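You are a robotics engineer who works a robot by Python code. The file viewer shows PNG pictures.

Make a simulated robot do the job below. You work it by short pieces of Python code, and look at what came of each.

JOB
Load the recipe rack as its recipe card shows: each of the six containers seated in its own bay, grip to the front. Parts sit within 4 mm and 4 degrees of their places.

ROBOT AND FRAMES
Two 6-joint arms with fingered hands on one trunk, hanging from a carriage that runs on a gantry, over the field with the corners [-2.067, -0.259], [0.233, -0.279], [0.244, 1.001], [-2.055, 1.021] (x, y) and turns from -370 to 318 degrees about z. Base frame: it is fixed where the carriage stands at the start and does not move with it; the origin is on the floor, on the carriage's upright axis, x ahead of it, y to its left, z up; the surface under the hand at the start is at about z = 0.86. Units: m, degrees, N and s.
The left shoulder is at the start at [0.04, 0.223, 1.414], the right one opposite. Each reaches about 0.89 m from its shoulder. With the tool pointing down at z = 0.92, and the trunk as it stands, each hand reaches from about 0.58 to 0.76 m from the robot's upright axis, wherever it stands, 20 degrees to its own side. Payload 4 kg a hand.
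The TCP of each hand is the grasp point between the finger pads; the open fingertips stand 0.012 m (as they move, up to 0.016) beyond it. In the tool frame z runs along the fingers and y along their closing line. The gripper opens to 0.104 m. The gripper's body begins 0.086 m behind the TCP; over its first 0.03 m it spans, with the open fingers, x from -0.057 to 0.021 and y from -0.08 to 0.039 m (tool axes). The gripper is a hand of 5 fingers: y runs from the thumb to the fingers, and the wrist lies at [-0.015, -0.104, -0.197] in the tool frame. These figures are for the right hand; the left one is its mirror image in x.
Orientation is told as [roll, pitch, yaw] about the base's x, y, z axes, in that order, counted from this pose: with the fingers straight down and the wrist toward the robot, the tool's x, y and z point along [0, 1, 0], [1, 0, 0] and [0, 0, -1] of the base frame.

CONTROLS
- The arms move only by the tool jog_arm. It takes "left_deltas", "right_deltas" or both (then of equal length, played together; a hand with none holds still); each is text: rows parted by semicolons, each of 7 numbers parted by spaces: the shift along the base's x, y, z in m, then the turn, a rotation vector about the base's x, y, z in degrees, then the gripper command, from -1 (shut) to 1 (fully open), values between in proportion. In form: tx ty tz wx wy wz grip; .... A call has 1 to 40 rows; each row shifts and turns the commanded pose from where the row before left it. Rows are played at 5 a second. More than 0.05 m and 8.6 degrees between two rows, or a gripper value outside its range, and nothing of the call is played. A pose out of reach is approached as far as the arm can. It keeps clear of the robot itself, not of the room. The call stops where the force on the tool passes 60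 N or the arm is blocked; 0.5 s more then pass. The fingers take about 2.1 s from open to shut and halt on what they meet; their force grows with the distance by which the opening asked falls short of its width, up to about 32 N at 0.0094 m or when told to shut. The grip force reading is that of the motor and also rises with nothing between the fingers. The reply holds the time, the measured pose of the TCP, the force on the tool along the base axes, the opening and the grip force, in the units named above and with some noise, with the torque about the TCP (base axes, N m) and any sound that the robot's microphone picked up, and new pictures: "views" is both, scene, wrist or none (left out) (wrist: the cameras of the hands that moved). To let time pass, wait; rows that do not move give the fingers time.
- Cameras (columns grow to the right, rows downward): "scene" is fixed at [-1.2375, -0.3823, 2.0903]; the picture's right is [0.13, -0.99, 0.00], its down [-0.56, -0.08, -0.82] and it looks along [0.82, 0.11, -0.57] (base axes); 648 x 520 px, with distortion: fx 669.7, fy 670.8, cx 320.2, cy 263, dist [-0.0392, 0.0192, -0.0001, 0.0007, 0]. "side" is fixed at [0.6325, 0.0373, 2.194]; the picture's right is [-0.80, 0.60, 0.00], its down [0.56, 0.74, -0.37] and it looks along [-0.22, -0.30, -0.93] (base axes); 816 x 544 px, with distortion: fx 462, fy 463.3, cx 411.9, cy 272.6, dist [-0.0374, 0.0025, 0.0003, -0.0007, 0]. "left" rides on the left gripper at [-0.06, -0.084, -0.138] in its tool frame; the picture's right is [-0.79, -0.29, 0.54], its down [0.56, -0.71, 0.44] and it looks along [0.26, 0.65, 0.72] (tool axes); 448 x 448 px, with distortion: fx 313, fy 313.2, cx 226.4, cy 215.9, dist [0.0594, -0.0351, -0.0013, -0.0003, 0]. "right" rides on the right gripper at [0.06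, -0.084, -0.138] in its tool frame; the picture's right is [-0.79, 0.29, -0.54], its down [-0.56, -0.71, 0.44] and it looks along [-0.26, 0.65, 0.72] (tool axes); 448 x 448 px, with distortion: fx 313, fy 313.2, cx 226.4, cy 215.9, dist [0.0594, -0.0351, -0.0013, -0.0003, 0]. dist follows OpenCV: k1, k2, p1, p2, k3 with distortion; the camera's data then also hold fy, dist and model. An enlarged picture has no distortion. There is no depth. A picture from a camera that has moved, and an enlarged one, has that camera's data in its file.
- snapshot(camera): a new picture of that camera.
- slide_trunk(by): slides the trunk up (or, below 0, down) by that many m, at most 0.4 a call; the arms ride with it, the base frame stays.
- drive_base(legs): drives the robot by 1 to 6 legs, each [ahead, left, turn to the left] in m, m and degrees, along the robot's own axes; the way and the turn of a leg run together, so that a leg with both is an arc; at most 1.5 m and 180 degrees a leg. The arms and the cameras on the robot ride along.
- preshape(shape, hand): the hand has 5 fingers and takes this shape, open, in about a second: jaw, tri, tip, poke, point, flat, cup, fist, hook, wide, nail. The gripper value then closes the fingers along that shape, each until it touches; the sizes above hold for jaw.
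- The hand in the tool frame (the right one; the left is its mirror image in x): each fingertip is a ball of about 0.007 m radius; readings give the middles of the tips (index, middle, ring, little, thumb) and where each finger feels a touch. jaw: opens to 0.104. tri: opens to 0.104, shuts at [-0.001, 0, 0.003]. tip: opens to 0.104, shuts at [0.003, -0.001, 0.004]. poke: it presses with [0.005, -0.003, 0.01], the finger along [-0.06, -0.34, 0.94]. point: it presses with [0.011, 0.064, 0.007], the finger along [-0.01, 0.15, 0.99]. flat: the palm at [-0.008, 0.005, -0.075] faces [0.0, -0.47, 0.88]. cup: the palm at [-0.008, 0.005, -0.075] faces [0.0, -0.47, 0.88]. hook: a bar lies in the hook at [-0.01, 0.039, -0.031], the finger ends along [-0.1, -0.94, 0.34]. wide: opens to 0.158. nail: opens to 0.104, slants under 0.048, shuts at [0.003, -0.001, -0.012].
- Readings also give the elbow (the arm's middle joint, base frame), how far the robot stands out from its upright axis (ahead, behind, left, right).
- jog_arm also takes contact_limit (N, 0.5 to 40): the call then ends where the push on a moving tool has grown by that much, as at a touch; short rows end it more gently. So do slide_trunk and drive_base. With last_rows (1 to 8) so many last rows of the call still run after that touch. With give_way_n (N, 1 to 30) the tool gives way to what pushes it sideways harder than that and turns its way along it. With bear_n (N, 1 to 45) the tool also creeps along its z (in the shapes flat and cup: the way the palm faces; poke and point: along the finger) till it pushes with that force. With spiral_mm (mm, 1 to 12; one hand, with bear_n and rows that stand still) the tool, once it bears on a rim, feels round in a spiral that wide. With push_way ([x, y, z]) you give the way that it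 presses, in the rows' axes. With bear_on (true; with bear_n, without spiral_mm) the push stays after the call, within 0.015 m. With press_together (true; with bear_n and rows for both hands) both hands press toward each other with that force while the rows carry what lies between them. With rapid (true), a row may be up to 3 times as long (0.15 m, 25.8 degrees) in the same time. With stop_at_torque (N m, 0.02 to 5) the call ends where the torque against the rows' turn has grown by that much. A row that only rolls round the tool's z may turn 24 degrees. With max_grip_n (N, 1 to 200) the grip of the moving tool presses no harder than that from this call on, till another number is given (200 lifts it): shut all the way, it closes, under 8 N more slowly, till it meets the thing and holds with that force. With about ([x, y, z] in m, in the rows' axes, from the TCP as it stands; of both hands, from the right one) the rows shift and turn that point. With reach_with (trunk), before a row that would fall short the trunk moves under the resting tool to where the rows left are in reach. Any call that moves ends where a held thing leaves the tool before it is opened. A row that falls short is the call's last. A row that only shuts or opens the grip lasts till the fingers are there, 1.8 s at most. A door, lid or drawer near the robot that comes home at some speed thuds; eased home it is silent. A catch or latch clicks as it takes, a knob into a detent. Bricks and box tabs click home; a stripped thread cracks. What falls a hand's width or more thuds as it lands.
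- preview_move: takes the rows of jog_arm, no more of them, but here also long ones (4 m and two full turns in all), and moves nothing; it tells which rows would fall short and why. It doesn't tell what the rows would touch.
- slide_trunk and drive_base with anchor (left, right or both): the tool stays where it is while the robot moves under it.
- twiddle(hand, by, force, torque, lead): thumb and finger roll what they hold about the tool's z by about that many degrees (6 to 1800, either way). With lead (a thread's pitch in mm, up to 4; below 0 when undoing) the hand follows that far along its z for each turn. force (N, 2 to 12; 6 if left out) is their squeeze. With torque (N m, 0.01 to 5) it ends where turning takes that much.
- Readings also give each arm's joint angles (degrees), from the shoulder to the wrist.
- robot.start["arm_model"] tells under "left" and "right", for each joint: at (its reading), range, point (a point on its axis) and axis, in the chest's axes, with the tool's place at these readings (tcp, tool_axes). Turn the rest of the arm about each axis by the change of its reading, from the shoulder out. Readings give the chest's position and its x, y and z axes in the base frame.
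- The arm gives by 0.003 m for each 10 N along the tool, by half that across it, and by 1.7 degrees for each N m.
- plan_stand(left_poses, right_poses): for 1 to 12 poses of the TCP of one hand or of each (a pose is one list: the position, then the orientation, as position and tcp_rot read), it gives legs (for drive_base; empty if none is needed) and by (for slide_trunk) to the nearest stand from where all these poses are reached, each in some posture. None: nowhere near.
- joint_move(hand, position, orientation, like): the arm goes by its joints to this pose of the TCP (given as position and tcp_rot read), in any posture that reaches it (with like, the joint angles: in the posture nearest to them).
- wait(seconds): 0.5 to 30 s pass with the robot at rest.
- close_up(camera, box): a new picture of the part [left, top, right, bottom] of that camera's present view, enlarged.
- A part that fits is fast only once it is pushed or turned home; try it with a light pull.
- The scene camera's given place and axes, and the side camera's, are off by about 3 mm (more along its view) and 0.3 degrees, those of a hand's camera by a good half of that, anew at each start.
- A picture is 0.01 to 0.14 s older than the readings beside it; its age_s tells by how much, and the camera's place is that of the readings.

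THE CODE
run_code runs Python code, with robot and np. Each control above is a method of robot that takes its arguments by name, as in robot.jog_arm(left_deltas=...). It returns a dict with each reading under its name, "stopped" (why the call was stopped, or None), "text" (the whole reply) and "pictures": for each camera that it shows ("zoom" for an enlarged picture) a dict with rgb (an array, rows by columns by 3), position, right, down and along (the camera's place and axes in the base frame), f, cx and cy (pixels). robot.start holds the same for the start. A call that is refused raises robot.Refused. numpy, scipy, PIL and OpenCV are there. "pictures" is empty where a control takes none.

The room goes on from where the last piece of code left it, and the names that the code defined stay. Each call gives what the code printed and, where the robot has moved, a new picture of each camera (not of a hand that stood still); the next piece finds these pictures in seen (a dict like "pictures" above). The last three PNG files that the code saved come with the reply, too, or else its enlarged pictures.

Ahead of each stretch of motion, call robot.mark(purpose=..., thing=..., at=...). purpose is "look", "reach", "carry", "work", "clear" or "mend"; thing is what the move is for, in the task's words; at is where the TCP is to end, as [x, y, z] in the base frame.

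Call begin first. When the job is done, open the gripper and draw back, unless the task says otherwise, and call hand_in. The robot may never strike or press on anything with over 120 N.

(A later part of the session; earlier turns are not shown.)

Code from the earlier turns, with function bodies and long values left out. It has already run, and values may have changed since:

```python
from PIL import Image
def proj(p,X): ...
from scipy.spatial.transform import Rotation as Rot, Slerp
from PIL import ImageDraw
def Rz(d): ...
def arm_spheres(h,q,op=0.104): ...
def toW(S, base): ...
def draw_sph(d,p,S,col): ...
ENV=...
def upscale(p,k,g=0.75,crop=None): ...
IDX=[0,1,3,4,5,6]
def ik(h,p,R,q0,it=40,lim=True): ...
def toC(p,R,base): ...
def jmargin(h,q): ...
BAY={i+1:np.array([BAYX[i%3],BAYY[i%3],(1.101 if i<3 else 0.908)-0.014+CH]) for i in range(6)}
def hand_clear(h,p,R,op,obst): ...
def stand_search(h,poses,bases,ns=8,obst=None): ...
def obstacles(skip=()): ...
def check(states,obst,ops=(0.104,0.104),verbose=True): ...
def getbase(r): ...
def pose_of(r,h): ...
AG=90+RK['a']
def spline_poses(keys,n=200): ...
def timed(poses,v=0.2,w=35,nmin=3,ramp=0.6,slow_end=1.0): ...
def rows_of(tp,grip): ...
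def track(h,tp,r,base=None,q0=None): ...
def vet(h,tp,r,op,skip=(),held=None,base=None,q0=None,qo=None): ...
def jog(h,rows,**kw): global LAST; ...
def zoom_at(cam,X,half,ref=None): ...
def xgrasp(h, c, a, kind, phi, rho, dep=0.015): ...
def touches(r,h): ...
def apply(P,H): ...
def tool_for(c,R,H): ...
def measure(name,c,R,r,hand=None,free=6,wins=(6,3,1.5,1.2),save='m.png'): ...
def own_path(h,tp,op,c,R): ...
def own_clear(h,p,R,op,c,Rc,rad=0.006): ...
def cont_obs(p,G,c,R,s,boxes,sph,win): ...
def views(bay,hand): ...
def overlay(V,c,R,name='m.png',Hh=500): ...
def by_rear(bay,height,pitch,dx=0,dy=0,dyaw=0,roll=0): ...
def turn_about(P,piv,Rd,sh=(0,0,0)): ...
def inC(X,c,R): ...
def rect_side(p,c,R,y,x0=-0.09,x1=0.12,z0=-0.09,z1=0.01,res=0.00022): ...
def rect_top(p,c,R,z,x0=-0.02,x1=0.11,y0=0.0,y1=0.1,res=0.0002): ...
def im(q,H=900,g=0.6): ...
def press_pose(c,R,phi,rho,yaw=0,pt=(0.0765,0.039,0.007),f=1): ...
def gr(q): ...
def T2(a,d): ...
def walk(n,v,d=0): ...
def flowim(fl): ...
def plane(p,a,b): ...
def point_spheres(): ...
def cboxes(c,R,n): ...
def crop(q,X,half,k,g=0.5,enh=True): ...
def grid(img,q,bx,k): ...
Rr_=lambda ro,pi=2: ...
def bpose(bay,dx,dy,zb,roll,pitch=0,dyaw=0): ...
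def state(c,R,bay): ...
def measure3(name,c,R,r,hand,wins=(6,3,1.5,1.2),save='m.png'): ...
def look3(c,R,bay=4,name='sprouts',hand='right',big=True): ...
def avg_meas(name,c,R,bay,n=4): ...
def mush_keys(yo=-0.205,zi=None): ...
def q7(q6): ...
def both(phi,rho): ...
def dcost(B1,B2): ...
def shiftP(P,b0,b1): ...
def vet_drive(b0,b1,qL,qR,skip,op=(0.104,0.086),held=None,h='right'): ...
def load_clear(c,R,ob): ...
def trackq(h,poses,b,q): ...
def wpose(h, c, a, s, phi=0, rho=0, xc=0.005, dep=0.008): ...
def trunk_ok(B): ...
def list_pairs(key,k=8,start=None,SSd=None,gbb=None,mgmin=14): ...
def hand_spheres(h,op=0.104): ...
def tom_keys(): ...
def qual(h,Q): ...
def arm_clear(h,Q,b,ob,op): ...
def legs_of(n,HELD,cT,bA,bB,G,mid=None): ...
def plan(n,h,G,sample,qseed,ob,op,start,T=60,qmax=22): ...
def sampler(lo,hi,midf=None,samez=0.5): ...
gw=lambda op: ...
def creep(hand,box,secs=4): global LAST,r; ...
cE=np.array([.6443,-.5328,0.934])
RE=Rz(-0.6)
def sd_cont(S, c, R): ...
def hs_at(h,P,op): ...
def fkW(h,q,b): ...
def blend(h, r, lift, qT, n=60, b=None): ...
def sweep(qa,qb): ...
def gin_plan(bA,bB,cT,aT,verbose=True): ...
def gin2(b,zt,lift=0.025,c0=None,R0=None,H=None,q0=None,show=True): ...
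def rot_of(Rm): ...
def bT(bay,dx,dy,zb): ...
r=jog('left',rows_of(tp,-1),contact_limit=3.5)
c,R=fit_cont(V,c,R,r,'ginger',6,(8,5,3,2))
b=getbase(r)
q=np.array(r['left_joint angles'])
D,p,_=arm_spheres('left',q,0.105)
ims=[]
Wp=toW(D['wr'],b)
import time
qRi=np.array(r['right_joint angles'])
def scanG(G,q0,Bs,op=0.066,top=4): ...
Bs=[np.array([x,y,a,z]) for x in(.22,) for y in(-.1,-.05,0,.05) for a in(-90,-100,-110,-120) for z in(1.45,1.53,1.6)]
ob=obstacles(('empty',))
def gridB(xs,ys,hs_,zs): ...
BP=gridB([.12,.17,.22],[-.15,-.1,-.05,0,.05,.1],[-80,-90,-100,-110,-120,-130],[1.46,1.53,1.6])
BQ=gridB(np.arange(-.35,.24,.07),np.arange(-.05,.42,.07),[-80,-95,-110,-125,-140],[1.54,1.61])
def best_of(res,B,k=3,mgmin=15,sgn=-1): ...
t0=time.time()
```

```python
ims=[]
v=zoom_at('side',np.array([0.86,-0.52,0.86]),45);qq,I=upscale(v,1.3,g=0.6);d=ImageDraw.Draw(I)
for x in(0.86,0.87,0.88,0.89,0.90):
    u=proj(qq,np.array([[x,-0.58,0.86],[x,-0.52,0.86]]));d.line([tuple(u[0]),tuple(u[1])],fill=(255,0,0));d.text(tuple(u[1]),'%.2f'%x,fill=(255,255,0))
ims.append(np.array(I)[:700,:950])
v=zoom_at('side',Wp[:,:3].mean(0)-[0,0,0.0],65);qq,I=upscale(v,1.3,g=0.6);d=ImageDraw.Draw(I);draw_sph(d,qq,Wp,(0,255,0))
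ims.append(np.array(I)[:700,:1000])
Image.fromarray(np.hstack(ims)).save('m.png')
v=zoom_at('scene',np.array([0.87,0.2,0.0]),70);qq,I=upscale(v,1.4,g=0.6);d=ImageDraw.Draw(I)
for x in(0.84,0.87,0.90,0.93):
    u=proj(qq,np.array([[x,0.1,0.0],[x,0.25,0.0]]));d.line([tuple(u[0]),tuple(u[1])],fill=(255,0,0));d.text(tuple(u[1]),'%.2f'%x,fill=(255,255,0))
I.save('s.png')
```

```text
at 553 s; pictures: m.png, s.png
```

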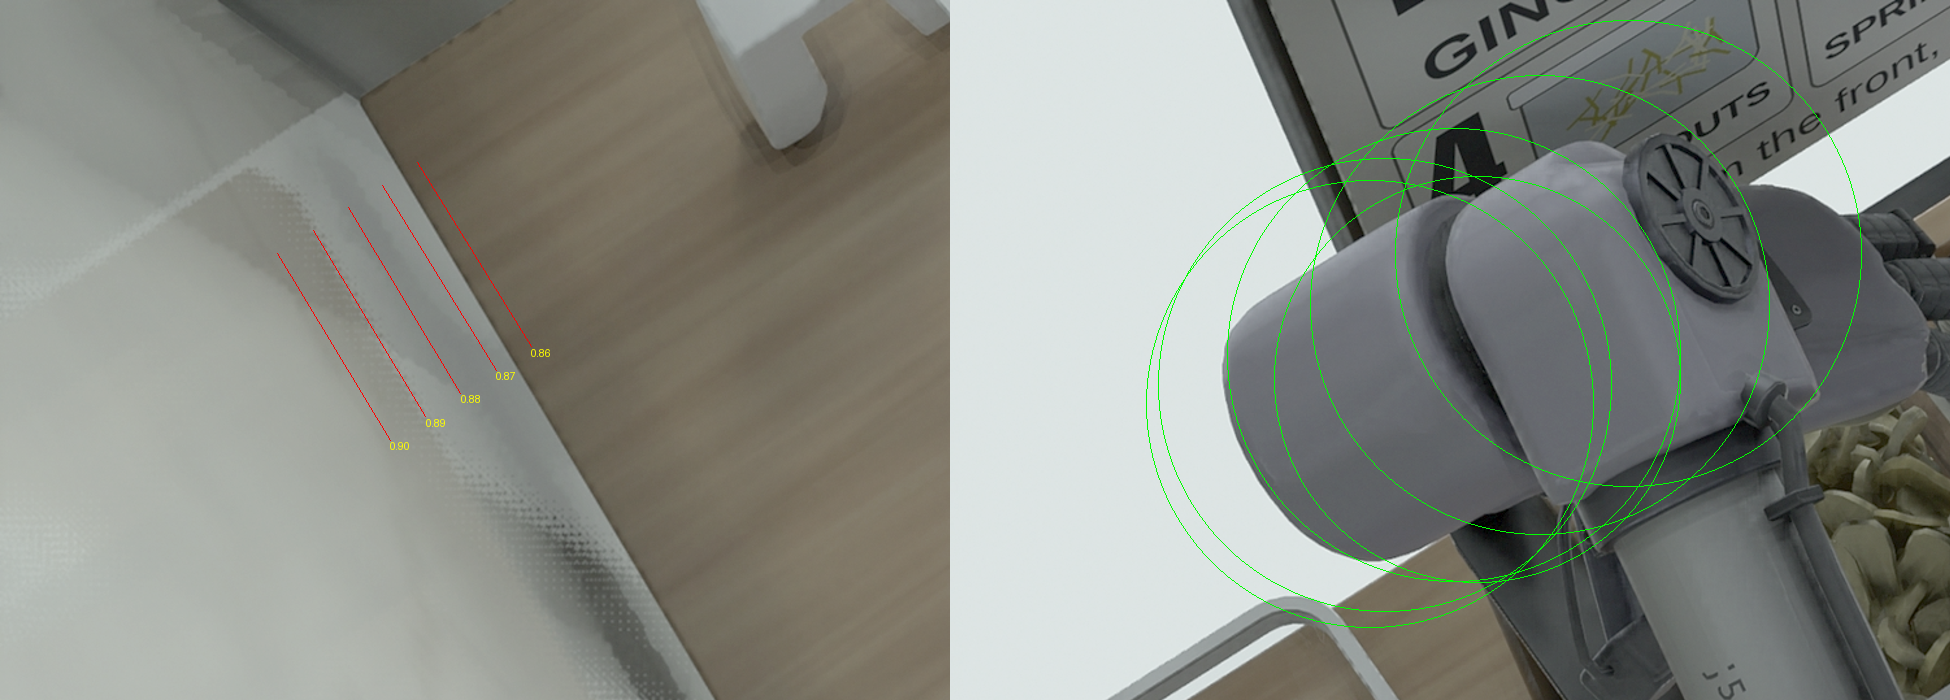

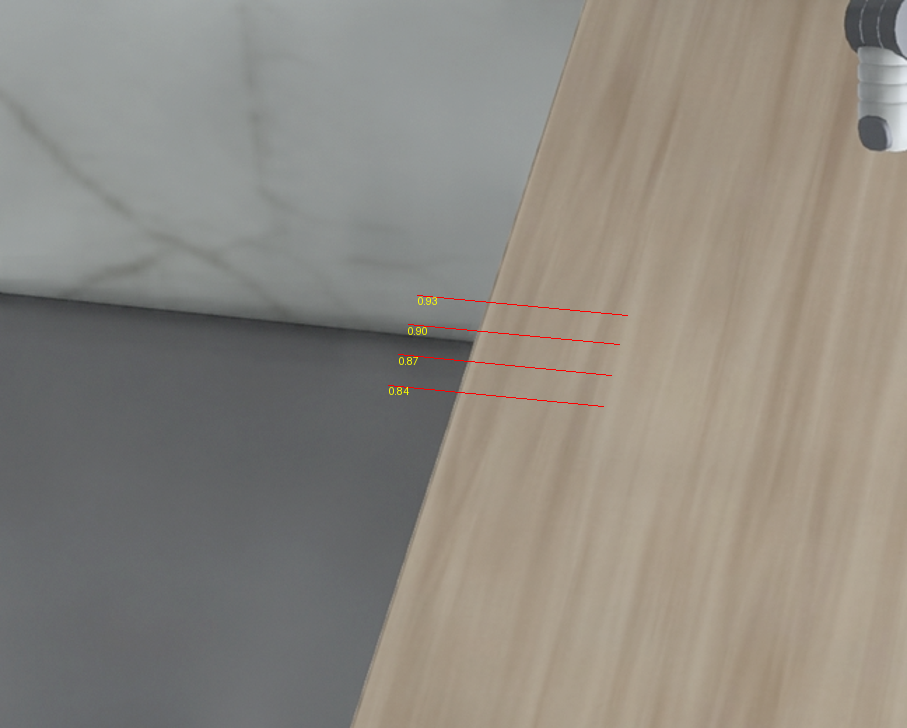

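```python
def XE(c,Rc,phi=-13,rho=0,zt=0.0075): return xgrasp('left',c,Rc,'X',phi,rho,zt-0.063*np.sin(np.radians(phi)))
ob2=dict(ob);w=ENV['wall'];ob2['wall']=(w[0]+[0.02,0,0],w[1],w[2])
zc=getbase(r)[3]
BP=gridB([.14,.18,.22],[-.2,-.15,-.1,-.05],[-100,-107,-114,-121,-128],[zc,1.54])
BQ=gridB(np.arange(-.3,.24,.06),np.arange(0,.42,.06),[-80,-90,-100,-110,-120],[zc])
def rank(G,q0,Bs,key,k=5,op=0.066,extra=None):
    out=[]
    for bb in Bs:
        qq,e=ik('left',*toC(*G,bb),q0,it=25)
        if e>1e-3 or jmargin('left',qq)<22 or qq[5]>-25 or qq[3]<30: continue
        ck=check([(bb,qq,qRi)],ob2,(op,0.126),False)
        if ck['left arm'][0]<0.015 or ck['right hand'][0]<0.06 or ck['body'][0]<0.1 or ck['left trunk'][0]<0.06: continue
        out.append((key(bb,qq),bb,qq,ck))
    out.sort(key=lambda x:x[0])
    for m,bb,qq,ck in out[:k]: print('    %.2f'%m,np.round(bb,2),np.round(qq[IDX]),ck['left arm'][:2],ck['left hand'][:2],ck['right hand'][:2],ck['body'][:2])
    return out
b0=getbase(r)
for rho in(0,8):
    G=XE(cE,RE,rho=rho);Gp=XE(BAY[2],Rz(AG),rho=rho)
    a,b_,_=own_clear('left',*G,0.066,cE,RE);print('rho',rho,'own',a.min(),b_.min(),G[0])
    print('  pick');o1=rank(G,[0,45,0,45,80,-70,-120],BP,lambda bb,qq:dcost(bb,b0)+np.abs(qq-q).max()/200)
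    print('  place');o2=rank(Gp,[0,45,0,80,50,-50,-20],BQ,lambda bb,qq:dcost(bb,o1[0][1])+np.abs(qq-o1[0][2]).max()/300)
```

```text
rho 0 own 0.003966435762311867 0.0012152357484254365 [ 0.7453 -0.5329  0.9232]
  pick
    0.55 [   0.22   -0.15 -107.      1.54] [ -14.   52.   62.   87.  -67. -110.] (0.021, 'wall') (0.045, 'table') (0.083, 'window') (0.179, 'card')
    0.56 [   0.22   -0.1  -107.      1.54] [   4.   47.   46.   77.  -74. -116.] (0.022, 'wall') (0.045, 'table') (0.133, 'window') (0.214, 'tomato1')
    0.59 [   0.22   -0.1  -114.      1.54] [ -11.   53.   50.   93.  -67. -116.] (0.022, 'wall') (0.045, 'table') (0.212, 'window') (0.211, 'tomato1')
    0.60 [   0.18   -0.15 -107.      1.54] [  -5.   51.   47.   87.  -72. -121.] (0.018, 'window') (0.045, 'table') (0.083, 'window') (0.179, 'card')
    0.63 [   0.22   -0.15 -114.      1.54] [ -28.   58.   63.  103.  -57. -114.] (0.021, 'wall') (0.045, 'table') (0.162, 'window') (0.167, 'card')
  place
    0.82 [   0.18    0.18 -110.      1.6 ] [ -3.   1. 118.  -7. -93.  18.] (0.144, 'ginger0') (0.028, 'ginger0') (0.446, 'window') (0.392, 'tomato1')
    0.83 [   0.12    0.18 -100.      1.6 ] [  3.  -1. 113.  -4. -92.   8.] (0.144, 'ginger0') (0.028, 'ginger0') (0.339, 'window') (0.402, 'tomato1')
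    0.86 [   0.12    0.18 -110.      1.6 ] [ -8.  17. 121.   7. -90.  27.] (0.144, 'ginger0') (0.028, 'ginger0') (0.446, 'window') (0.386, 'tomato1')
    0.87 [   0.06    0.18 -100.      1.6 ] [ -0.  14. 114.   9. -90.  14.] (0.144, 'ginger0') (0.028, 'ginger0') (0.339, 'window') (0.401, 'tomato1')
    0.88 [   0.18    0.24 -110.      1.6 ] [  6.   5. 108.  -3. -91.  19.] (0.144, 'ginger0') (0.028, 'ginger0') (0.452, 'parts') (0.437, 'tomato1')
rho 8 own 0.003645718238480946 0.0011325863119380393 [ 0.7454 -0.5324  0.923 ]
  pick
    0.54 [   0.22   -0.1  -107.      1.54] [  -7.   50.   56.   86.  -65. -118.] (0.021, 'wall') (0.043, 'table') (0.133, 'window') (0.214, 'tomato1')
    0.57 [   0.22   -0.15 -107.      1.54] [ -22.   55.   68.   95.  -56. -115.] (0.021, 'wall') (0.043, 'table') (0.083, 'window') (0.179, 'card')
    0.58 [   0.22   -0.05 -107.      1.54] [  15.   45.   33.   75.  -71. -128.] (0.022, 'wall') (0.043, 'table') (0.183, 'window') (0.226, 'tomato1')
    0.60 [   0.22   -0.05 -114.      1.54] [  -1.   52.   40.   91.  -66. -126.] (0.022, 'wall') (0.043, 'table') (0.262, 'window') (0.223, 'tomato1')
    0.60 [   0.22   -0.1  -114.      1.54] [ -21.   56.   58.  103.  -56. -121.] (0.021, 'wall') (0.043, 'table') (0.212, 'window') (0.211, 'tomato1')
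  place
    0.82 [   0.06    0.18 -100.      1.6 ] [  2.   7. 113.  -4. -91.   6.] (0.139, 'tomato1') (0.028, 'upp') (0.339, 'window') (0.401, 'tomato1')
    0.84 [   0.18    0.24 -110.      1.6 ] [  8.  -0. 105. -14. -92.  13.] (0.137, 'tomato1') (0.028, 'upp') (0.452, 'parts') (0.437, 'tomato1')
    0.85 [  0.     0.12 -90.     1.6 ] [ -0.   5. 115.  -2. -91.  -3.] (0.142, 'tomato1') (0.028, 'upp') (0.187, 'window') (0.377, 'tomato1')
    0.86 [   0.12    0.24 -110.      1.6 ] [  4.  11. 108.  -3. -92.  17.] (0.136, 'tomato1') (0.028, 'upp') (0.452, 'parts') (0.432, 'tomato1')
    0.87 [   0.06    0.18 -110.      1.6 ] [-12.  26. 121.   8. -89.  27.] (0.136, 'tomato1') (0.028, 'upp') (0.446, 'window') (0.387, 'tomato1')
at 553 s; pictures: none, as the robot has not moved
```

```python
G=XE(cE,RE,rho=4);Gp=XE(BAY[2],Rz(AG),rho=4)
for bb in([.22,-.09,-104,1.55],[.22,-.11,-104,1.55],[.22,-.09,-107,1.55],[.22,-.11,-107,1.55],[.22,-.07,-105,1.53],[.22,-.11,-101,1.55]):
    bb=np.array(bb);row=[]
    for dz in(0,0.06,0.12):
        qq,e=ik('left',*toC(G[0]+[0,0,dz],G[1],bb),[0,45,0,45,80,-70,-120]);D,_,_=arm_spheres('left',qq,0.066);W=toW(np.vstack([D['wr'],D['fo']]),bb)
        row.append((np.round(qq[IDX]).astype(int).tolist(),round(e,3),'ymin %.3f xmax %.3f'%((W[:,1]-W[:,3]).min(),(W[:,0]+W[:,3]).max())))
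    ck=check([(bb,qq,qRi)],ob2,(0.066,0.126),False);print(bb,ck['right hand'][:2]);[print('     ',x) for x in row]
BQ=gridB(np.arange(-.3,.24,.06),np.arange(0,.42,.06),[-90,-100,-110],[1.55])
o2=rank(Gp,[0,45,0,80,50,-50,-20],BQ,lambda bb,qq:dcost(bb,np.array([.22,-.1,-105,1.55]))+np.abs(qq-[0,48,0,50,79,-72,-114]).max()/300,8)
```

```text
[   0.22   -0.09 -104.      1.55] (0.11, 'window')
      ([12, 43, 40, 72, -73, -122], np.float64(0.0), 'ymin -0.627 xmax 0.868')
      ([-3, 52, 64, 82, -73, -107], np.float64(0.0), 'ymin -0.609 xmax 0.869')
      ([-14, 64, 77, 93, -69, -99], np.float64(0.0), 'ymin -0.598 xmax 0.869')
[   0.22   -0.11 -104.      1.55] (0.09, 'window')
      ([4, 45, 49, 76, -71, -118], np.float64(0.0), 'ymin -0.622 xmax 0.868')
      ([-10, 55, 69, 86, -70, -106], np.float64(0.0), 'ymin -0.607 xmax 0.869')
      ([-22, 69, 81, 99, -63, -99], np.float64(0.0), 'ymin -0.598 xmax 0.869')
[   0.22   -0.09 -107.      1.55] (0.143, 'window')
      ([5, 46, 43, 78, -71, -121], np.float64(0.0), 'ymin -0.625 xmax 0.868')
      ([-10, 56, 65, 89, -68, -107], np.float64(0.0), 'ymin -0.609 xmax 0.869')
      ([-24, 71, 78, 104, -61, -101], np.float64(0.0), 'ymin -0.601 xmax 0.869')
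[   0.22   -0.11 -107.      1.55] (0.123, 'window')
      ([-3, 48, 51, 82, -68, -118], np.float64(0.0), 'ymin -0.621 xmax 0.868')
      ([-17, 59, 70, 93, -64, -106], np.float64(0.0), 'ymin -0.607 xmax 0.869')
      ([-33, 76, 81, 112, -53, -103], np.float64(0.0), 'ymin -0.604 xmax 0.869')
[   0.22   -0.07 -105.      1.53] (0.141, 'window')
      ([12, 45, 42, 73, -75, -119], np.float64(0.0), 'ymin -0.624 xmax 0.868')
      ([-2, 54, 64, 83, -75, -106], np.float64(0.0), 'ymin -0.607 xmax 0.869')
      ([-12, 66, 77, 95, -70, -98], np.float64(0.0), 'ymin -0.597 xmax 0.870')
[   0.22   -0.11 -101.      1.55] (0.059, 'window')
      ([10, 42, 46, 70, -74, -119], np.float64(0.0), 'ymin -0.623 xmax 0.868')
      ([-3, 50, 67, 79, -75, -106], np.float64(0.0), 'ymin -0.607 xmax 0.869')
      ([-12, 62, 80, 89, -71, -98], np.float64(0.0), 'ymin -0.597 xmax 0.870')
    0.87 [   0.06    0.3  -100.      1.55] [ 23.  10.  93.   3. -93.   6.] (0.145, 'tomato1') (0.029, 'upp') (0.404, 'parts') (0.473, 'tomato1')
    0.89 [   0.06    0.24 -110.      1.55] [ -1.  33. 117.  20. -93.  30.] (0.142, 'tomato1') (0.029, 'upp') (0.404, 'parts') (0.404, 'tomato1')
    0.89 [   0.      0.3  -100.      1.55] [ 21.  20.  93.  13. -91.   7.] (0.145, 'tomato1') (0.029, 'upp') (0.404, 'parts') (0.477, 'tomato1')
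    0.90 [  -0.06    0.18 -100.      1.55] [ -9.  47. 118.  33. -81.  28.] (0.142, 'tomato1') (0.029, 'upp') (0.339, 'window') (0.39, 'tomato1')
    0.90 [   0.12    0.36 -100.      1.55] [ 35.   2.  75.  -5. -87.   6.] (0.145, 'tomato1') (0.029, 'upp') (0.404, 'parts') (0.528, 'tomato1')
    0.91 [  -0.06    0.24 -100.      1.55] [  7.  36. 105.  28. -87.  16.] (0.143, 'tomato1') (0.029, 'upp') (0.399, 'window') (0.438, 'tomato1')
    0.91 [ -0.06   0.24 -90.     1.55] [ 22.  16.  95.  13. -92.  -2.] (0.148, 'ginger0') (0.029, 'upp') (0.307, 'window') (0.453, 'tomato1')
    0.92 [   0.06    0.36 -100.      1.55] [ 33.  10.  76.   3. -86.   4.] (0.146, 'tomato1') (0.029, 'upp') (0.404, 'parts') (0.527, 'tomato1')
at 553 s; pictures: none, as the robot has not moved
```

```python
ims=[]
for cam,half in(('side',110),('scene',90)):
    v=zoom_at(cam,np.array([0.80,-0.63,1.1]),half);qq,I=upscale(v,700/v['rgb'].shape[0],g=0.5);d=ImageDraw.Draw(I)
    for (x,y),col in zip([(0.878,-0.61),(0.878,-0.66),(0.80,-0.66),(0.80,-0.70)],[(255,0,0),(0,255,0),(0,255,255),(255,255,0)]):
        u=proj(qq,np.array([[x,y,0.86],[x,y,1.3]]));d.line([tuple(u[0]),tuple(u[1])],fill=col);d.text(tuple(u[1]),'%.2f %.2f'%(x,y),fill=col)
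    ims.append(np.array(I)[:700])
Image.fromarray(np.hstack(ims)).save('m.png')
```

```text
at 553 s; pictures: m.png
```

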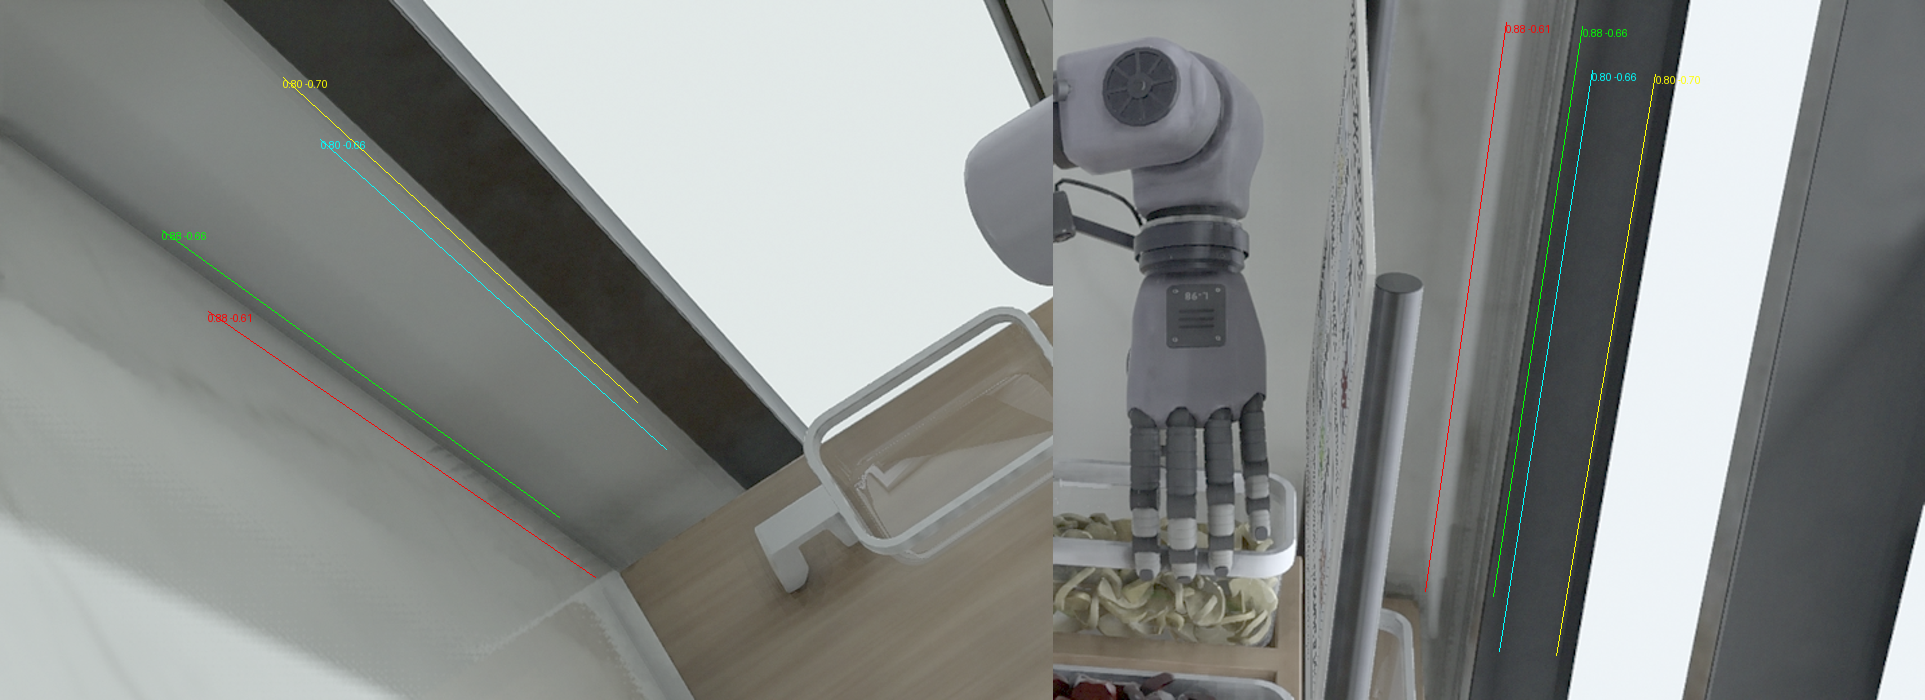

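```python
wv=ENV['window'];ENV['window']=(np.array([-0.5,-0.815,1.5]),wv[1],wv[2]);ENV['wall']=(np.array([1.043,0.25,1.5]),ENV['wall'][1],ENV['wall'][2])
RHOE=6
GE=XE(cE,RE,rho=RHOE);HE=(GE[1].T@(cE-GE[0]),GE[1].T@RE)
bP=np.array([.215,-.10,-106,1.55]);b0=getbase(r)
qE0,e=ik('left',*toC(*GE,bP),[0,45,0,45,80,-70,-120]);print(np.round(qE0),e)
PRE=(GE[0]+[-0.035,0.01,0.10],GE[1]);qTr,e=ik('left',*toC(*PRE,bP),qE0);print(np.round(qTr),e)
PT=fkW('left',qTr,b0);print(PT[0]);P0=pose_of(r,'left')
Rm=Slerp([0,1],Rot.from_matrix([P0[1],PT[1]]))(0.5).as_matrix()
keys=[P0,(P0[0]+[0,0.001,0.02],P0[1]),(P0[0]+[0.015,0.018,0.05],P0[1]),(np.array([0.57,-0.32,1.20]),Rm),PT]
tpO=timed(spline_poses(keys),v=0.2,w=35);Q=vet('left',tpO,r,0.126,('ginger',))
print([round(float(sd_cont(hs_at('left',P,0.126),c,R).min()),3) for P in tpO])
b1=b0.copy();b1[3]=1.55
legP=vet_drive(b1,bP,qTr,qRi,(),op=(0.104,0.126))
def emp_plan(bQ,c1,a1,H=None,P0=None,q0=None,bP_=None):
    H=HE if H is None else H;P0=GE if P0 is None else P0;q0=qE0 if q0 is None else q0;bP_=bP if bP_ is None else bP_
    cc,RR=apply(P0,H)
    tp1=timed(spline_poses([P0,tool_for([cc[0]-0.002,cc[1]+0.015,cc[2]+0.03],Rz(1),H),tool_for(c1,Rz(a1),H)]),v=0.12,w=25)
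    Q1=vet('left',tp1,r,0.055,('empty',),H,base=bP_,q0=q0,qo=qRi)
    vet_drive(bP_,bQ,Q1[-1],qRi,('empty',),op=(0.055,0.126),held=H,h='left')
    P=fkW('left',Q1[-1],bQ);cm,Rm=apply(P,H);am=np.degrees(np.arctan2(Rm[1,0],Rm[0,0]));print('   at',cm,am)
    k2=[P,tool_for([0.45,-0.19,1.21],Rz(0.35*am+0.65*AG),H),tool_for(BAY[2]+[0.012,0.10,0.098],Rz(AG-2),H),tool_for(BAY[2]+[0,0.03,0.092],Rz(AG),H),tool_for(BAY[2]+[0,0.01,0.027],Rz(AG),H),tool_for(BAY[2],Rz(AG),H)]
    tp2=timed(spline_poses(k2),v=0.14,w=25);Q2=vet('left',tp2,r,0.055,('empty',),H,base=bQ,q0=Q1[-1],qo=qRi);print('   min|j6|',np.abs(Q2[:,5]).min().round())
    return tp1,tp2
for bQ in([.08,.30,-100,1.55],[.06,.26,-104,1.55],[.0,.28,-98,1.55]):
    print(bQ);emp_plan(np.array(bQ),[0.655,-0.43,1.05],22)
```

```text
[   2.   47.    0.   47.   81.  -69. -121.] 2.6157545074553664e-07
[-29.  69.   0.  86. 100. -54. -97.] 2.349290349732433e-06
[ 0.7114 -0.2336  1.0713]
rows 14 ikerr 0.0111 maxstep 27 qend [-29.  69.  86. 100. -54. -97.] {'left hand': (0.014, 'card', 1), 'left arm': (0.025, 'card', 1), 'left trunk': (0.185, '', 0), 'left jm': (16.923, '', 10), 'arm-arm': (0.472, '', 0)}
[0.005, 0.008, 0.021, 0.039, 0.037, 0.033, 0.028, 0.031, 0.05, 0.071, 0.095, 0.119, 0.138, 0.148, 0.152]
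drive [ 0.196  0.098 -8.427] {'left hand': (0.063, 'empty0', 13), 'left arm': (0.038, 'wall', 6), 'right hand': (0.107, 'window', 14), 'right arm': (0.227, 'window', 14), 'arm-arm': (0.517, '', 0), 'body': (0.223, 'tomato1', 14)}
[0.08, 0.3, -100, 1.55]
rows 11 ikerr 0.1980 maxstep 34 qend [ -66.   94.   80.  164.  -29. -137.] {'left hand': (0.035, 'wall', 11), 'left arm': (-0.007, 'wall', 11), 'left trunk': (0.248, '', 0), 'left jm': (0.0, '', 8), 'arm-arm': (0.496, '', 0)}
  load {'table': (0.003, 0)}
drive [-0.36  -0.222  6.   ] {'left hand': (0.035, 'wall', 0), 'left arm': (-0.007, 'wall', 0), 'right hand': (0.107, 'window', 0), 'right arm': (0.227, 'window', 0), 'arm-arm': (0.524, '', 0), 'body': (0.223, 'tomato1', 0)}
  load {'wall': (0.059, 0), 'p2': (0.042, 6)}
   at [ 0.5779 -0.0074  1.0274] 13.466172515938252
rows 27 ikerr 0.1880 maxstep 63 qend [-66. 147. 100.  30. -15. 131.] {'left hand': (0.0, 'ginger0', 27), 'left arm': (0.095, 'wall', 1), 'left trunk': (0.196, '', 15), 'left jm': (0.0, '', 0), 'arm-arm': (0.484, '', 27)}
  load {'ginger1': (-0.01, 13), 'ginger0': (0.009, 16), 'tomato0': (0.014, 27), 'card': (0.009, 25), 'upp': (-0.012, 27), 'uppp': (0.008, 27)}
   min|j6| 15.0
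[0.06, 0.26, -104, 1.55]
rows 11 ikerr 0.1980 maxstep 34 qend [ -66.   94.   80.  164.  -29. -137.] {'left hand': (0.035, 'wall', 11), 'left arm': (-0.007, 'wall', 11), 'left trunk': (0.248, '', 0), 'left jm': (0.0, '', 8), 'arm-arm': (0.496, '', 0)}
  load {'table': (0.003, 0)}
drive [-0.308 -0.243  2.   ] {'left hand': (0.035, 'wall', 0), 'left arm': (-0.007, 'wall', 0), 'right hand': (0.107, 'window', 0), 'right arm': (0.227, 'window', 0), 'arm-arm': (0.524, '', 0), 'body': (0.223, 'tomato1', 0)}
  load {'wall': (0.059, 0), 'p2': (0.008, 7), 'uppp': (0.052, 8), 'low': (0.059, 8), 'upp': (0.059, 8), 'sprouts0': (0.059, 8)}
   at [ 0.5352 -0.0814  1.0274] 9.466172515938247
rows 27 ikerr 0.3462 maxstep 55 qend [-65. 147. 100. 164.  14. -40.] {'left hand': (0.003, 'ginger0', 27), 'left arm': (0.109, 'ginger1', 27), 'left trunk': (0.176, '', 15), 'left jm': (0.0, '', 0), 'arm-arm': (0.484, '', 25)}
  load {'ginger1': (-0.009, 13), 'ginger0': (0.011, 16), 'tomato0': (0.014, 27), 'card': (0.009, 25), 'upp': (-0.012, 27), 'uppp': (0.008, 27)}
   min|j6| 1.0
[0.0, 0.28, -98, 1.55]
rows 11 ikerr 0.1980 maxstep 34 qend [ -66.   94.   80.  164.  -29. -137.] {'left hand': (0.035, 'wall', 11), 'left arm': (-0.007, 'wall', 11), 'left trunk': (0.248, '', 0), 'left jm': (0.0, '', 8), 'arm-arm': (0.496, '', 0)}
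  load {'table': (0.003, 0)}
drive [-0.327 -0.29   8.   ] {'left hand': (0.035, 'wall', 0), 'left arm': (-0.007, 'wall', 0), 'right hand': (0.107, 'window', 0), 'right arm': (0.227, 'window', 0), 'arm-arm': (0.524, '', 0), 'body': (0.223, 'tomato1', 0)}
  load {'wall': (0.059, 0), 'p2': (0.016, 6), 'uppp': (0.053, 6)}
   at [ 0.5083 -0.0098  1.0274] 15.466172515938252
rows 26 ikerr 0.1862 maxstep 51 qend [ 20.  16.  95.   8. -92.   4.] {'left hand': (0.03, 'upp', 26), 'left arm': (0.143, 'tomato1', 26), 'left trunk': (0.142, '', 26), 'left jm': (0.0, '', 0), 'arm-arm': (0.452, '', 26)}
  load {'ginger1': (-0.01, 12), 'ginger0': (0.009, 15), 'tomato0': (0.014, 26), 'card': (0.009, 24), 'upp': (-0.012, 26), 'uppp': (0.008, 26)}
   min|j6| 20.0
at 553 s; pictures: none, as the robot has not moved
```

```python
bP=np.array([.215,-.075,-104,1.535])
qE0,e=ik('left',*toC(*GE,bP),[0,45,0,45,80,-70,-120]);print(np.round(qE0),e)
PRE=(GE[0]+[-0.03,0.0,0.07],GE[1]);qTr,e=ik('left',*toC(*PRE,bP),qE0);print(np.round(qTr),e)
PT=fkW('left',qTr,b0);print(PT[0]);P0=pose_of(r,'left')
tpO=timed(blend('left',r,[(P0[0]+[0,0.001,0.02],P0[1]),(P0[0]+[0.015,0.015,0.048],P0[1]),(np.array([0.56,-0.36,1.19]),P0[1])],qTr),v=0.2,w=35);Q=vet('left',tpO,r,0.126,('ginger',))
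print([round(float(sd_cont(hs_at('left',P,0.126),c,R).min()),3) for P in tpO]);print(np.round([P[0] for P in tpO],3).tolist())
b1=b0.copy();b1[3]=bP[3]
legP=vet_drive(b1,bP,qTr,qRi,(),op=(0.104,0.126))
def emp_plan(bQ,lift=0.04,H=None,P0=None,q0=None,bP_=None):
    H=HE if H is None else H;P0=GE if P0 is None else P0;q0=qE0 if q0 is None else q0;bP_=bP if bP_ is None else bP_
    cc,RR=apply(P0,H)
    tp1=timed(spline_poses([P0,(P0[0]+[0,0.005,lift],P0[1])]),v=0.06,w=25)
    Q1=vet('left',tp1,r,0.055,('empty',),H,base=bP_,q0=q0,qo=qRi)
    vet_drive(bP_,bQ,Q1[-1],qRi,('empty',),op=(0.055,0.126),held=H,h='left')
    P=fkW('left',Q1[-1],bQ);tp2=emp_carry(P,H,bQ,Q1[-1],True)
    return tp1,tp2
def emp_carry(P,H,bQ,q0,seat=False):
    cm,Rm=apply(P,H);am=np.degrees(np.arctan2(Rm[1,0],Rm[0,0]));print('   at',cm,am)
    k2=[P,tool_for([0.555,-0.15,1.10],Rz(0.65*am+0.35*AG),H),tool_for([0.42,-0.20,1.235],Rz(AG-17),H),tool_for(BAY[2]+[0.008,0.10,0.10],Rz(AG-2),H),tool_for(BAY[2]+[0,0.03,0.085],Rz(AG),H),tool_for(BAY[2]+[0,0.01,0.027],Rz(AG),H)]+([tool_for(BAY[2],Rz(AG),H)] if seat else [])
    tp2=timed(spline_poses(k2),v=0.14,w=25);Q2=vet('left',tp2,r,0.055,('empty',),H,base=bQ,q0=q0,qo=qRi);print('   min|j6|',np.abs(Q2[:,5]).min().round())
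    return tp2
for bQ in([.215,.33,-104,1.535],[.215,.37,-106,1.535],[.20,.40,-104,1.535]):
    print(bQ);emp_plan(np.array(bQ))
```

```text
[  12.   44.    0.   42.   73.  -73. -122.] 1.3352735790403173e-07
[  -7.   55.    0.   74.   83.  -71. -100.] 2.6027021826737272e-08
[ 0.7079 -0.2869  1.0563]
rows 13 ikerr 0.0000 maxstep 8 qend [  -7.   55.   74.   83.  -71. -100.] {'left hand': (0.014, 'card', 1), 'left arm': (0.025, 'card', 1), 'left trunk': (0.185, '', 0), 'left jm': (19.255, '', 2), 'arm-arm': (0.472, '', 0)}
[0.005, 0.008, 0.022, 0.037, 0.039, 0.039, 0.024, 0.017, 0.04, 0.068, 0.097, 0.12, 0.135, 0.14]
[[0.433, -0.41, 1.158], [0.433, -0.41, 1.164], [0.434, -0.408, 1.184], [0.449, -0.394, 1.206], [0.486, -0.379, 1.207], [0.524, -0.369, 1.207], [0.558, -0.361, 1.193], [0.582, -0.352, 1.162], [0.609, -0.343, 1.135], [0.638, -0.33, 1.111], [0.666, -0.315, 1.088], [0.69, -0.3, 1.07], [0.703, -0.29, 1.06], [0.708, -0.287, 1.056]]
drive [ 0.173  0.09  -6.427] {'left hand': (0.033, 'empty0', 12), 'left arm': (0.038, 'wall', 12), 'right hand': (0.11, 'window', 14), 'right arm': (0.23, 'window', 14), 'arm-arm': (0.505, '', 0), 'body': (0.215, 'tomato1', 14)}
[0.215, 0.33, -104, 1.535]
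rows 7 ikerr 0.0000 maxstep 4 qend [  -0.   51.   60.   81.  -73. -111.] {'left hand': (0.045, 'table', 0), 'left arm': (0.009, 'wall', 7), 'left trunk': (0.238, '', 0), 'left jm': (40.048, '', 0), 'arm-arm': (0.493, '', 0)}
  load {'table': (0.003, 0)}
drive [-0.393 -0.098  0.   ] {'left hand': (0.056, 'wall', 14), 'left arm': (0.009, 'wall', 14), 'right hand': (0.11, 'window', 0), 'right arm': (0.23, 'window', 0), 'arm-arm': (0.501, '', 14), 'body': (0.215, 'tomato1', 0)}
  load {'table': (0.043, 14), 'p4': (0.039, 2), 'lowp': (0.045, 8), 'p2': (0.038, 8)}
   at [ 0.6443 -0.1228  0.974 ] -0.5999998579283925
rows 30 ikerr 0.2699 maxstep 35 qend [-66. 147.  95. 164.  11. -10.] {'left hand': (-0.0, 'ginger1', 25), 'left arm': (0.009, 'wall', 0), 'left trunk': (0.182, '', 18), 'left jm': (0.0, '', 9), 'arm-arm': (0.484, '', 30)}
  load {'ginger1': (-0.007, 15), 'ginger0': (0.014, 29), 'tomato0': (0.014, 30), 'card': (0.008, 28), 'upp': (-0.012, 30), 'uppp': (0.008, 30)}
   min|j6| 1.0
[0.215, 0.37, -106, 1.535]
rows 7 ikerr 0.0000 maxstep 4 qend [  -0.   51.   60.   81.  -73. -111.] {'left hand': (0.045, 'table', 0), 'left arm': (0.009, 'wall', 7), 'left trunk': (0.238, '', 0), 'left jm': (40.048, '', 0), 'arm-arm': (0.493, '', 0)}
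  load {'table': (0.003, 0)}
drive [-0.43  -0.115 -2.   ] {'left hand': (0.056, 'wall', 0), 'left arm': (0.009, 'wall', 0), 'right hand': (0.11, 'window', 0), 'right arm': (0.23, 'window', 0), 'arm-arm': (0.501, '', 14), 'body': (0.215, 'tomato1', 0)}
  load {'table': (0.043, 14), 'p4': (0.036, 2), 'lowp': (0.034, 8), 'p2': (0.026, 8)}
   at [ 0.6282 -0.0975  0.974 ] -2.599999857928383
rows 30 ikerr 0.0909 maxstep 25 qend [ 36.  -3.  75. -14. -89.  12.] {'left hand': (0.03, 'upp', 30), 'left arm': (0.025, 'wall', 0), 'left trunk': (0.083, '', 22), 'left jm': (0.0, '', 18), 'arm-arm': (0.41, '', 22)}
  load {'ginger1': (-0.009, 16), 'ginger0': (0.014, 29), 'tomato0': (0.014, 30), 'card': (0.009, 28), 'upp': (-0.012, 30), 'uppp': (0.008, 30)}
   min|j6| 24.0
[0.2, 0.4, -104, 1.535]
rows 7 ikerr 0.0000 maxstep 4 qend [  -0.   51.   60.   81.  -73. -111.] {'left hand': (0.045, 'table', 0), 'left arm': (0.009, 'wall', 7), 'left trunk': (0.238, '', 0), 'left jm': (40.048, '', 0), 'arm-arm': (0.493, '', 0)}
  load {'table': (0.003, 0)}
drive [-0.457 -0.129  0.   ] {'left hand': (0.056, 'wall', 0), 'left arm': (0.009, 'wall', 0), 'right hand': (0.11, 'window', 0), 'right arm': (0.23, 'window', 0), 'arm-arm': (0.501, '', 14), 'body': (0.215, 'tomato1', 0)}
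  load {'table': (0.043, 14), 'p4': (0.037, 2), 'lowp': (0.038, 7), 'p2': (0.03, 7)}
   at [ 0.6293 -0.0528  0.974 ] -0.5999998579283925
rows 30 ikerr 0.0168 maxstep 14 qend [ 42.  -2.  64. -12. -84.  11.] {'left hand': (0.03, 'upp', 30), 'left arm': (0.024, 'wall', 0), 'left trunk': (0.091, '', 21), 'left jm': (0.0, '', 18), 'arm-arm': (0.414, '', 23)}
  load {'ginger1': (-0.007, 16), 'ginger0': (0.014, 29), 'tomato0': (0.014, 30), 'card': (0.008, 28), 'upp': (-0.012, 30), 'uppp': (0.008, 30)}
   min|j6| 44.0
at 553 s; pictures: none, as the robot has not moved
```

```python
import io,contextlib
def carry_keys(P,H):
    cm,Rm=apply(P,H);am=np.degrees(np.arctan2(Rm[1,0],Rm[0,0]))
    return [P,tool_for([0.50,-0.095,1.08],Rz(0.55*am+0.45*AG),H),tool_for([0.365,-0.135,1.175],Rz(AG-12),H),tool_for(BAY[2]+[0.001,0.175,0.042],Rz(AG),H),tool_for(BAY[2]+[0,0.07,0.036],Rz(AG),H),tool_for(BAY[2]+[0,0.012,0.029],Rz(AG),H)]
res=[]
P1=(GE[0]+[-0.008,0.005,0.04],GE[1]);q1,_=ik('left',*toC(*P1,bP),qE0)
for x in(.17,.19,.215):
  for y in(.32,.36,.40,.44):
    for a in(-100,-104,-108):
        bQ=np.array([x,y,a,bP[3]]);P=fkW('left',q1,bQ);tp2=timed(spline_poses(carry_keys(P,HE)),v=0.14,w=25)
        Q,em=track('left',tp2,r,bQ,q1);jm=min(jmargin('left',q_) for q_ in Q)
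        res.append((x,y,a,round(em,3),round(jm),round(np.abs(np.diff(Q,axis=0)).max()),round(np.abs(Q[:,5]).min()),np.round(apply(P,HE)[0][:2],3).tolist(),np.round(Q[-1][IDX]).astype(int).tolist()))
for x in res:
    if x[3]<0.001 and x[4]>12: print(x)
```

```text
at 553 s; pictures: none, as the robot has not moved
```

```python
for x in res[::3]: print(x)
bQ=np.array([.19,.40,-104,bP[3]]);P=fkW('left',q1,bQ);tp2=timed(spline_poses(carry_keys(P,HE)),v=0.14,w=25);Q,em=track('left',tp2,r,bQ,q1)
for P_,q_ in list(zip(tp2,Q))[::2]: print(np.round(P_[0],3),np.round(q_[IDX]))
```

```text
(0.17, 0.32, -100, np.float64(0.166), 0, 42, 8, [0.622, -0.102], [-62, 147, 105, 37, -15, 139])
(0.17, 0.36, -100, np.float64(0.194), 0, 24, 12, [0.622, -0.062], [-64, 147, 99, 46, -12, 131])
(0.17, 0.4, -100, np.float64(0.0), 7, 12, 48, [0.622, -0.022], [43, -4, 67, -12, -88, 7])
(0.17, 0.44, -100, np.float64(0.0), 8, 11, 60, [0.622, 0.018], [51, -3, 52, -11, -81, 8])
(0.19, 0.32, -100, np.float64(0.051), 0, 40, 2, [0.642, -0.102], [31, -10, 88, -19, -96, 4])
(0.19, 0.36, -100, np.float64(0.0), 0, 17, 34, [0.642, -0.062], [37, -8, 78, -17, -92, 6])
(0.19, 0.4, -100, np.float64(0.0), 5, 12, 51, [0.642, -0.022], [44, -6, 66, -15, -87, 8])
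(0.19, 0.44, -100, np.float64(0.0), 9, 11, 61, [0.642, 0.018], [52, -5, 50, -13, -80, 10])
(0.215, 0.32, -100, np.float64(0.11), 0, 29, 22, [0.667, -0.102], [32, -14, 86, -22, -95, 5])
(0.215, 0.36, -100, np.float64(0.052), 0, 14, 42, [0.667, -0.062], [38, -11, 76, -19, -91, 8])
(0.215, 0.4, -100, np.float64(0.001), 0, 12, 54, [0.667, -0.022], [45, -9, 64, -17, -86, 10])
(0.215, 0.44, -100, np.float64(0.0), 4, 11, 62, [0.667, 0.018], [53, -7, 48, -15, -79, 12])
[ 0.712 -0.052  0.963] [  -1.   51.   63.   81.  -72. -109.]
[ 0.703 -0.05   0.972] [  -6.   53.   69.   83.  -69. -102.]
[ 0.678 -0.043  0.995] [-17.  59.  84.  86. -59. -84.]
[ 0.647 -0.036  1.02 ] [-28.  67.  97.  83. -46. -62.]
[ 0.612 -0.031  1.045] [-39.  75. 108.  73. -34. -34.]
[ 0.575 -0.029  1.07 ] [-52.  87. 116.  47. -22.   9.]
[ 0.531 -0.03   1.095] [-52.  89. 122.  30. -30.  37.]
[ 0.483 -0.031  1.119] [-57. 102. 127.  14. -34.  72.]
[ 0.434 -0.033  1.142] [-59. 118. 132.  10. -41.  99.]
[ 0.385 -0.036  1.164] [-58. 136. 135.  14. -44. 124.]
[ 0.345 -0.066  1.182] [-55. 147. 132.  21. -37. 141.]
[ 0.32  -0.112  1.192] [-55. 147. 125.  28. -28. 147.]
[ 0.318 -0.166  1.192] [-57. 147. 116.  35. -22. 142.]
[ 0.317 -0.22   1.188] [-61. 147. 106.  44. -16. 133.]
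[ 0.317 -0.269  1.183] [-64. 147.  98.  57. -12. 122.]
[ 0.317 -0.287  1.18 ] [-66. 147.  94.  62. -11. 118.]
at 553 s; pictures: none, as the robot has not moved
```

```python
def carry_keys(P,H):
    cm,Rm=apply(P,H);am=np.degrees(np.arctan2(Rm[1,0],Rm[0,0]))
    e=BAY[2]+[0.002,0.175,0.042]
    return [P,tool_for(0.5*cm+0.5*e+[0,0.0,0.02],Rz(0.45*am+0.55*AG),H),tool_for(e,Rz(AG-2),H),tool_for(BAY[2]+[0,0.07,0.036],Rz(AG),H),tool_for(BAY[2]+[0,0.012,0.029],Rz(AG),H)]
P1=(GE[0]+[-0.008,0.003,0.02],GE[1]);q1,_=ik('left',*toC(*P1,bP),qE0);res=[]
for x in(-.05,.03,.1,.17):
  for y in(.34,.38,.42):
    for a in(-92,-98,-104):
        bQ=np.array([x,y,a,1.612]);P=fkW('left',q1,bQ);tp2=timed(spline_poses(carry_keys(P,HE)),v=0.14,w=25)
        Q,em=track('left',tp2,r,bQ,q1);jm=min(jmargin('left',q_) for q_ in Q)
        if em<0.001 and jm>12: print(x,y,a,'jm',round(jm),'step',round(np.abs(np.diff(Q,axis=0)).max()),'j6',round(np.abs(Q[:,5]).min()),np.round(apply(P,HE)[0],3).tolist(),np.round(Q[-1][IDX]).astype(int).tolist(),len(tp2))
```

```text
-0.05 0.34 -92 jm 24 step 11 j6 51 [0.457, -0.017, 1.031] [34, 11, 68, 6, -79, -6] 26
-0.05 0.34 -98 jm 25 step 12 j6 39 [0.417, -0.068, 1.031] [27, 20, 77, 12, -81, 0] 27
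-0.05 0.38 -92 jm 25 step 10 j6 55 [0.457, 0.023, 1.031] [44, 10, 53, 4, -72, -7] 26
-0.05 0.38 -98 jm 28 step 10 j6 47 [0.417, -0.028, 1.031] [36, 18, 63, 10, -76, -3] 27
-0.05 0.42 -92 jm 23 step 13 j6 59 [0.457, 0.063, 1.031] [58, 9, 25, 2, -59, -9] 26
-0.05 0.42 -98 jm 28 step 10 j6 53 [0.417, 0.012, 1.031] [47, 16, 44, 8, -68, -6] 27
-0.05 0.42 -104 jm 32 step 11 j6 42 [0.371, -0.035, 1.031] [38, 24, 56, 14, -72, -2] 28
0.03 0.34 -92 jm 19 step 11 j6 53 [0.537, -0.017, 1.031] [33, 2, 71, -3, -81, -2] 26
0.03 0.34 -98 jm 20 step 12 j6 46 [0.497, -0.068, 1.031] [28, 10, 79, 2, -84, 2] 27
0.03 0.34 -104 jm 19 step 15 j6 31 [0.451, -0.115, 1.031] [21, 19, 86, 9, -85, 8] 28
0.03 0.38 -92 jm 21 step 10 j6 56 [0.537, 0.023, 1.031] [42, 2, 57, -4, -74, -2] 27
0.03 0.38 -98 jm 21 step 11 j6 50 [0.497, -0.028, 1.031] [36, 9, 66, 1, -78, 1] 27
0.03 0.38 -104 jm 23 step 12 j6 41 [0.451, -0.075, 1.031] [29, 17, 75, 7, -81, 6] 28
0.03 0.42 -92 jm 23 step 11 j6 59 [0.537, 0.063, 1.031] [53, 2, 36, -4, -64, -1] 27
0.03 0.42 -98 jm 22 step 10 j6 55 [0.497, 0.012, 1.031] [45, 9, 50, 0, -71, 0] 27
0.03 0.42 -104 jm 24 step 10 j6 48 [0.451, -0.035, 1.031] [38, 16, 60, 6, -75, 3] 28
0.1 0.34 -98 jm 18 step 12 j6 50 [0.567, -0.068, 1.031] [29, 1, 78, -7, -84, 4] 27
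0.1 0.34 -104 jm 17 step 12 j6 41 [0.521, -0.115, 1.031] [24, 9, 86, -2, -87, 9] 28
0.1 0.38 -92 jm 14 step 11 j6 57 [0.607, 0.023, 1.031] [41, -6, 56, -11, -74, 2] 28
0.1 0.38 -98 jm 19 step 11 j6 53 [0.567, -0.028, 1.031] [36, 1, 66, -7, -79, 4] 27
0.1 0.38 -104 jm 19 step 11 j6 47 [0.521, -0.075, 1.031] [31, 9, 74, -2, -82, 8] 28
0.1 0.42 -92 jm 15 step 11 j6 60 [0.607, 0.063, 1.031] [52, -5, 36, -10, -65, 4] 28
0.1 0.42 -98 jm 21 step 10 j6 56 [0.567, 0.012, 1.031] [45, 2, 50, -7, -72, 5] 28
0.1 0.42 -104 jm 20 step 10 j6 51 [0.521, -0.035, 1.031] [39, 9, 61, -2, -76, 7] 28
0.17 0.34 -104 jm 13 step 12 j6 46 [0.591, -0.115, 1.031] [26, -1, 82, -11, -86, 10] 28
0.17 0.38 -104 jm 17 step 11 j6 51 [0.591, -0.075, 1.031] [33, 0, 71, -10, -82, 10] 28
0.17 0.42 -104 jm 19 step 10 j6 54 [0.591, -0.035, 1.031] [41, 1, 57, -9, -76, 11] 29
at 553 s; pictures: none, as the robot has not moved
```

```python
P0=pose_of(r,'left')
tpO=timed(blend('left',r,[(P0[0]+[0,0.002,0.02],P0[1]),(P0[0]+[0.015,0.018,0.048],P0[1]),(np.array([0.585,-0.355,1.195]),P0[1])],qTr),v=0.2,w=35);Q=vet('left',tpO,r,0.126,('ginger',))
cl=[round(float(sd_cont(hs_at('left',P,0.126),c,R).min()),3) for P in tpO];print(cl)
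robot.mark(purpose='clear',thing='ginger container',at=[float(x) for x in tpO[-1][0]])
g=gw(0.126)
r=jog('left',['0 0 0 0 0 0 %.3f'%g]*2);print(touches(r,'left'))
if r['left_opening']>0.118 and r['stopped'] is None and min(cl[3:])>0.02:
    r=jog('left',rows_of(tpO,g))
    c,R,V=measure('ginger',c,R,r,None);state(c,R,1)
```

```text
rows 14 ikerr 0.0000 maxstep 7 qend [  -7.   55.   74.   83.  -71. -100.] {'left hand': (0.014, 'card', 0), 'left arm': (0.025, 'card', 0), 'left trunk': (0.185, '', 0), 'left jm': (19.324, '', 2), 'arm-arm': (0.472, '', 0)}
[0.005, 0.008, 0.02, 0.037, 0.038, 0.041, 0.043, 0.038, 0.044, 0.064, 0.088, 0.111, 0.127, 0.137, 0.14]
t 555.1 stopped None base [0.1585, 0.1132, -97.7] chest [0.1595, 0.1116, 1.5984]
left p [0.4332, -0.4098, 1.1576] rot [6.2, -0.2, 179.4] F [0.1, -0.4, -0.6] T [-0.03, 0.0, 0.02] open 0.1268 grip 0.0 q [14.8, 29.4, 0.0, 94.4, 65.8, -94.5, -75.3]
[None, None, None, None, None]
t 558.4 stopped None base [0.1585, 0.1132, -97.7] chest [0.1595, 0.1116, 1.5984]
left p [0.7093, -0.2868, 1.0573] rot [5.9, 13.2, -174.3] F [0.2, 0.0, 0.1] T [0.03, 0.01, 0.0] open 0.1275 grip 0.2 q [-6.8, 55.1, 0.0, 73.9, 83.1, -71.1, -100.6]
ginger c [ 0.4346 -0.4001  1.1638] roll,pitch(+=nose up),heading [-0.16  0.06 89.6 ] n [121, 96] med [0.11, 0.29]
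  bottom dx,dy,zb [0.6 0.7 1.8] roll -0.2 pitch 0.1 dyaw 0.2
at 558 s; pictures: scene, left, side, m.png
```

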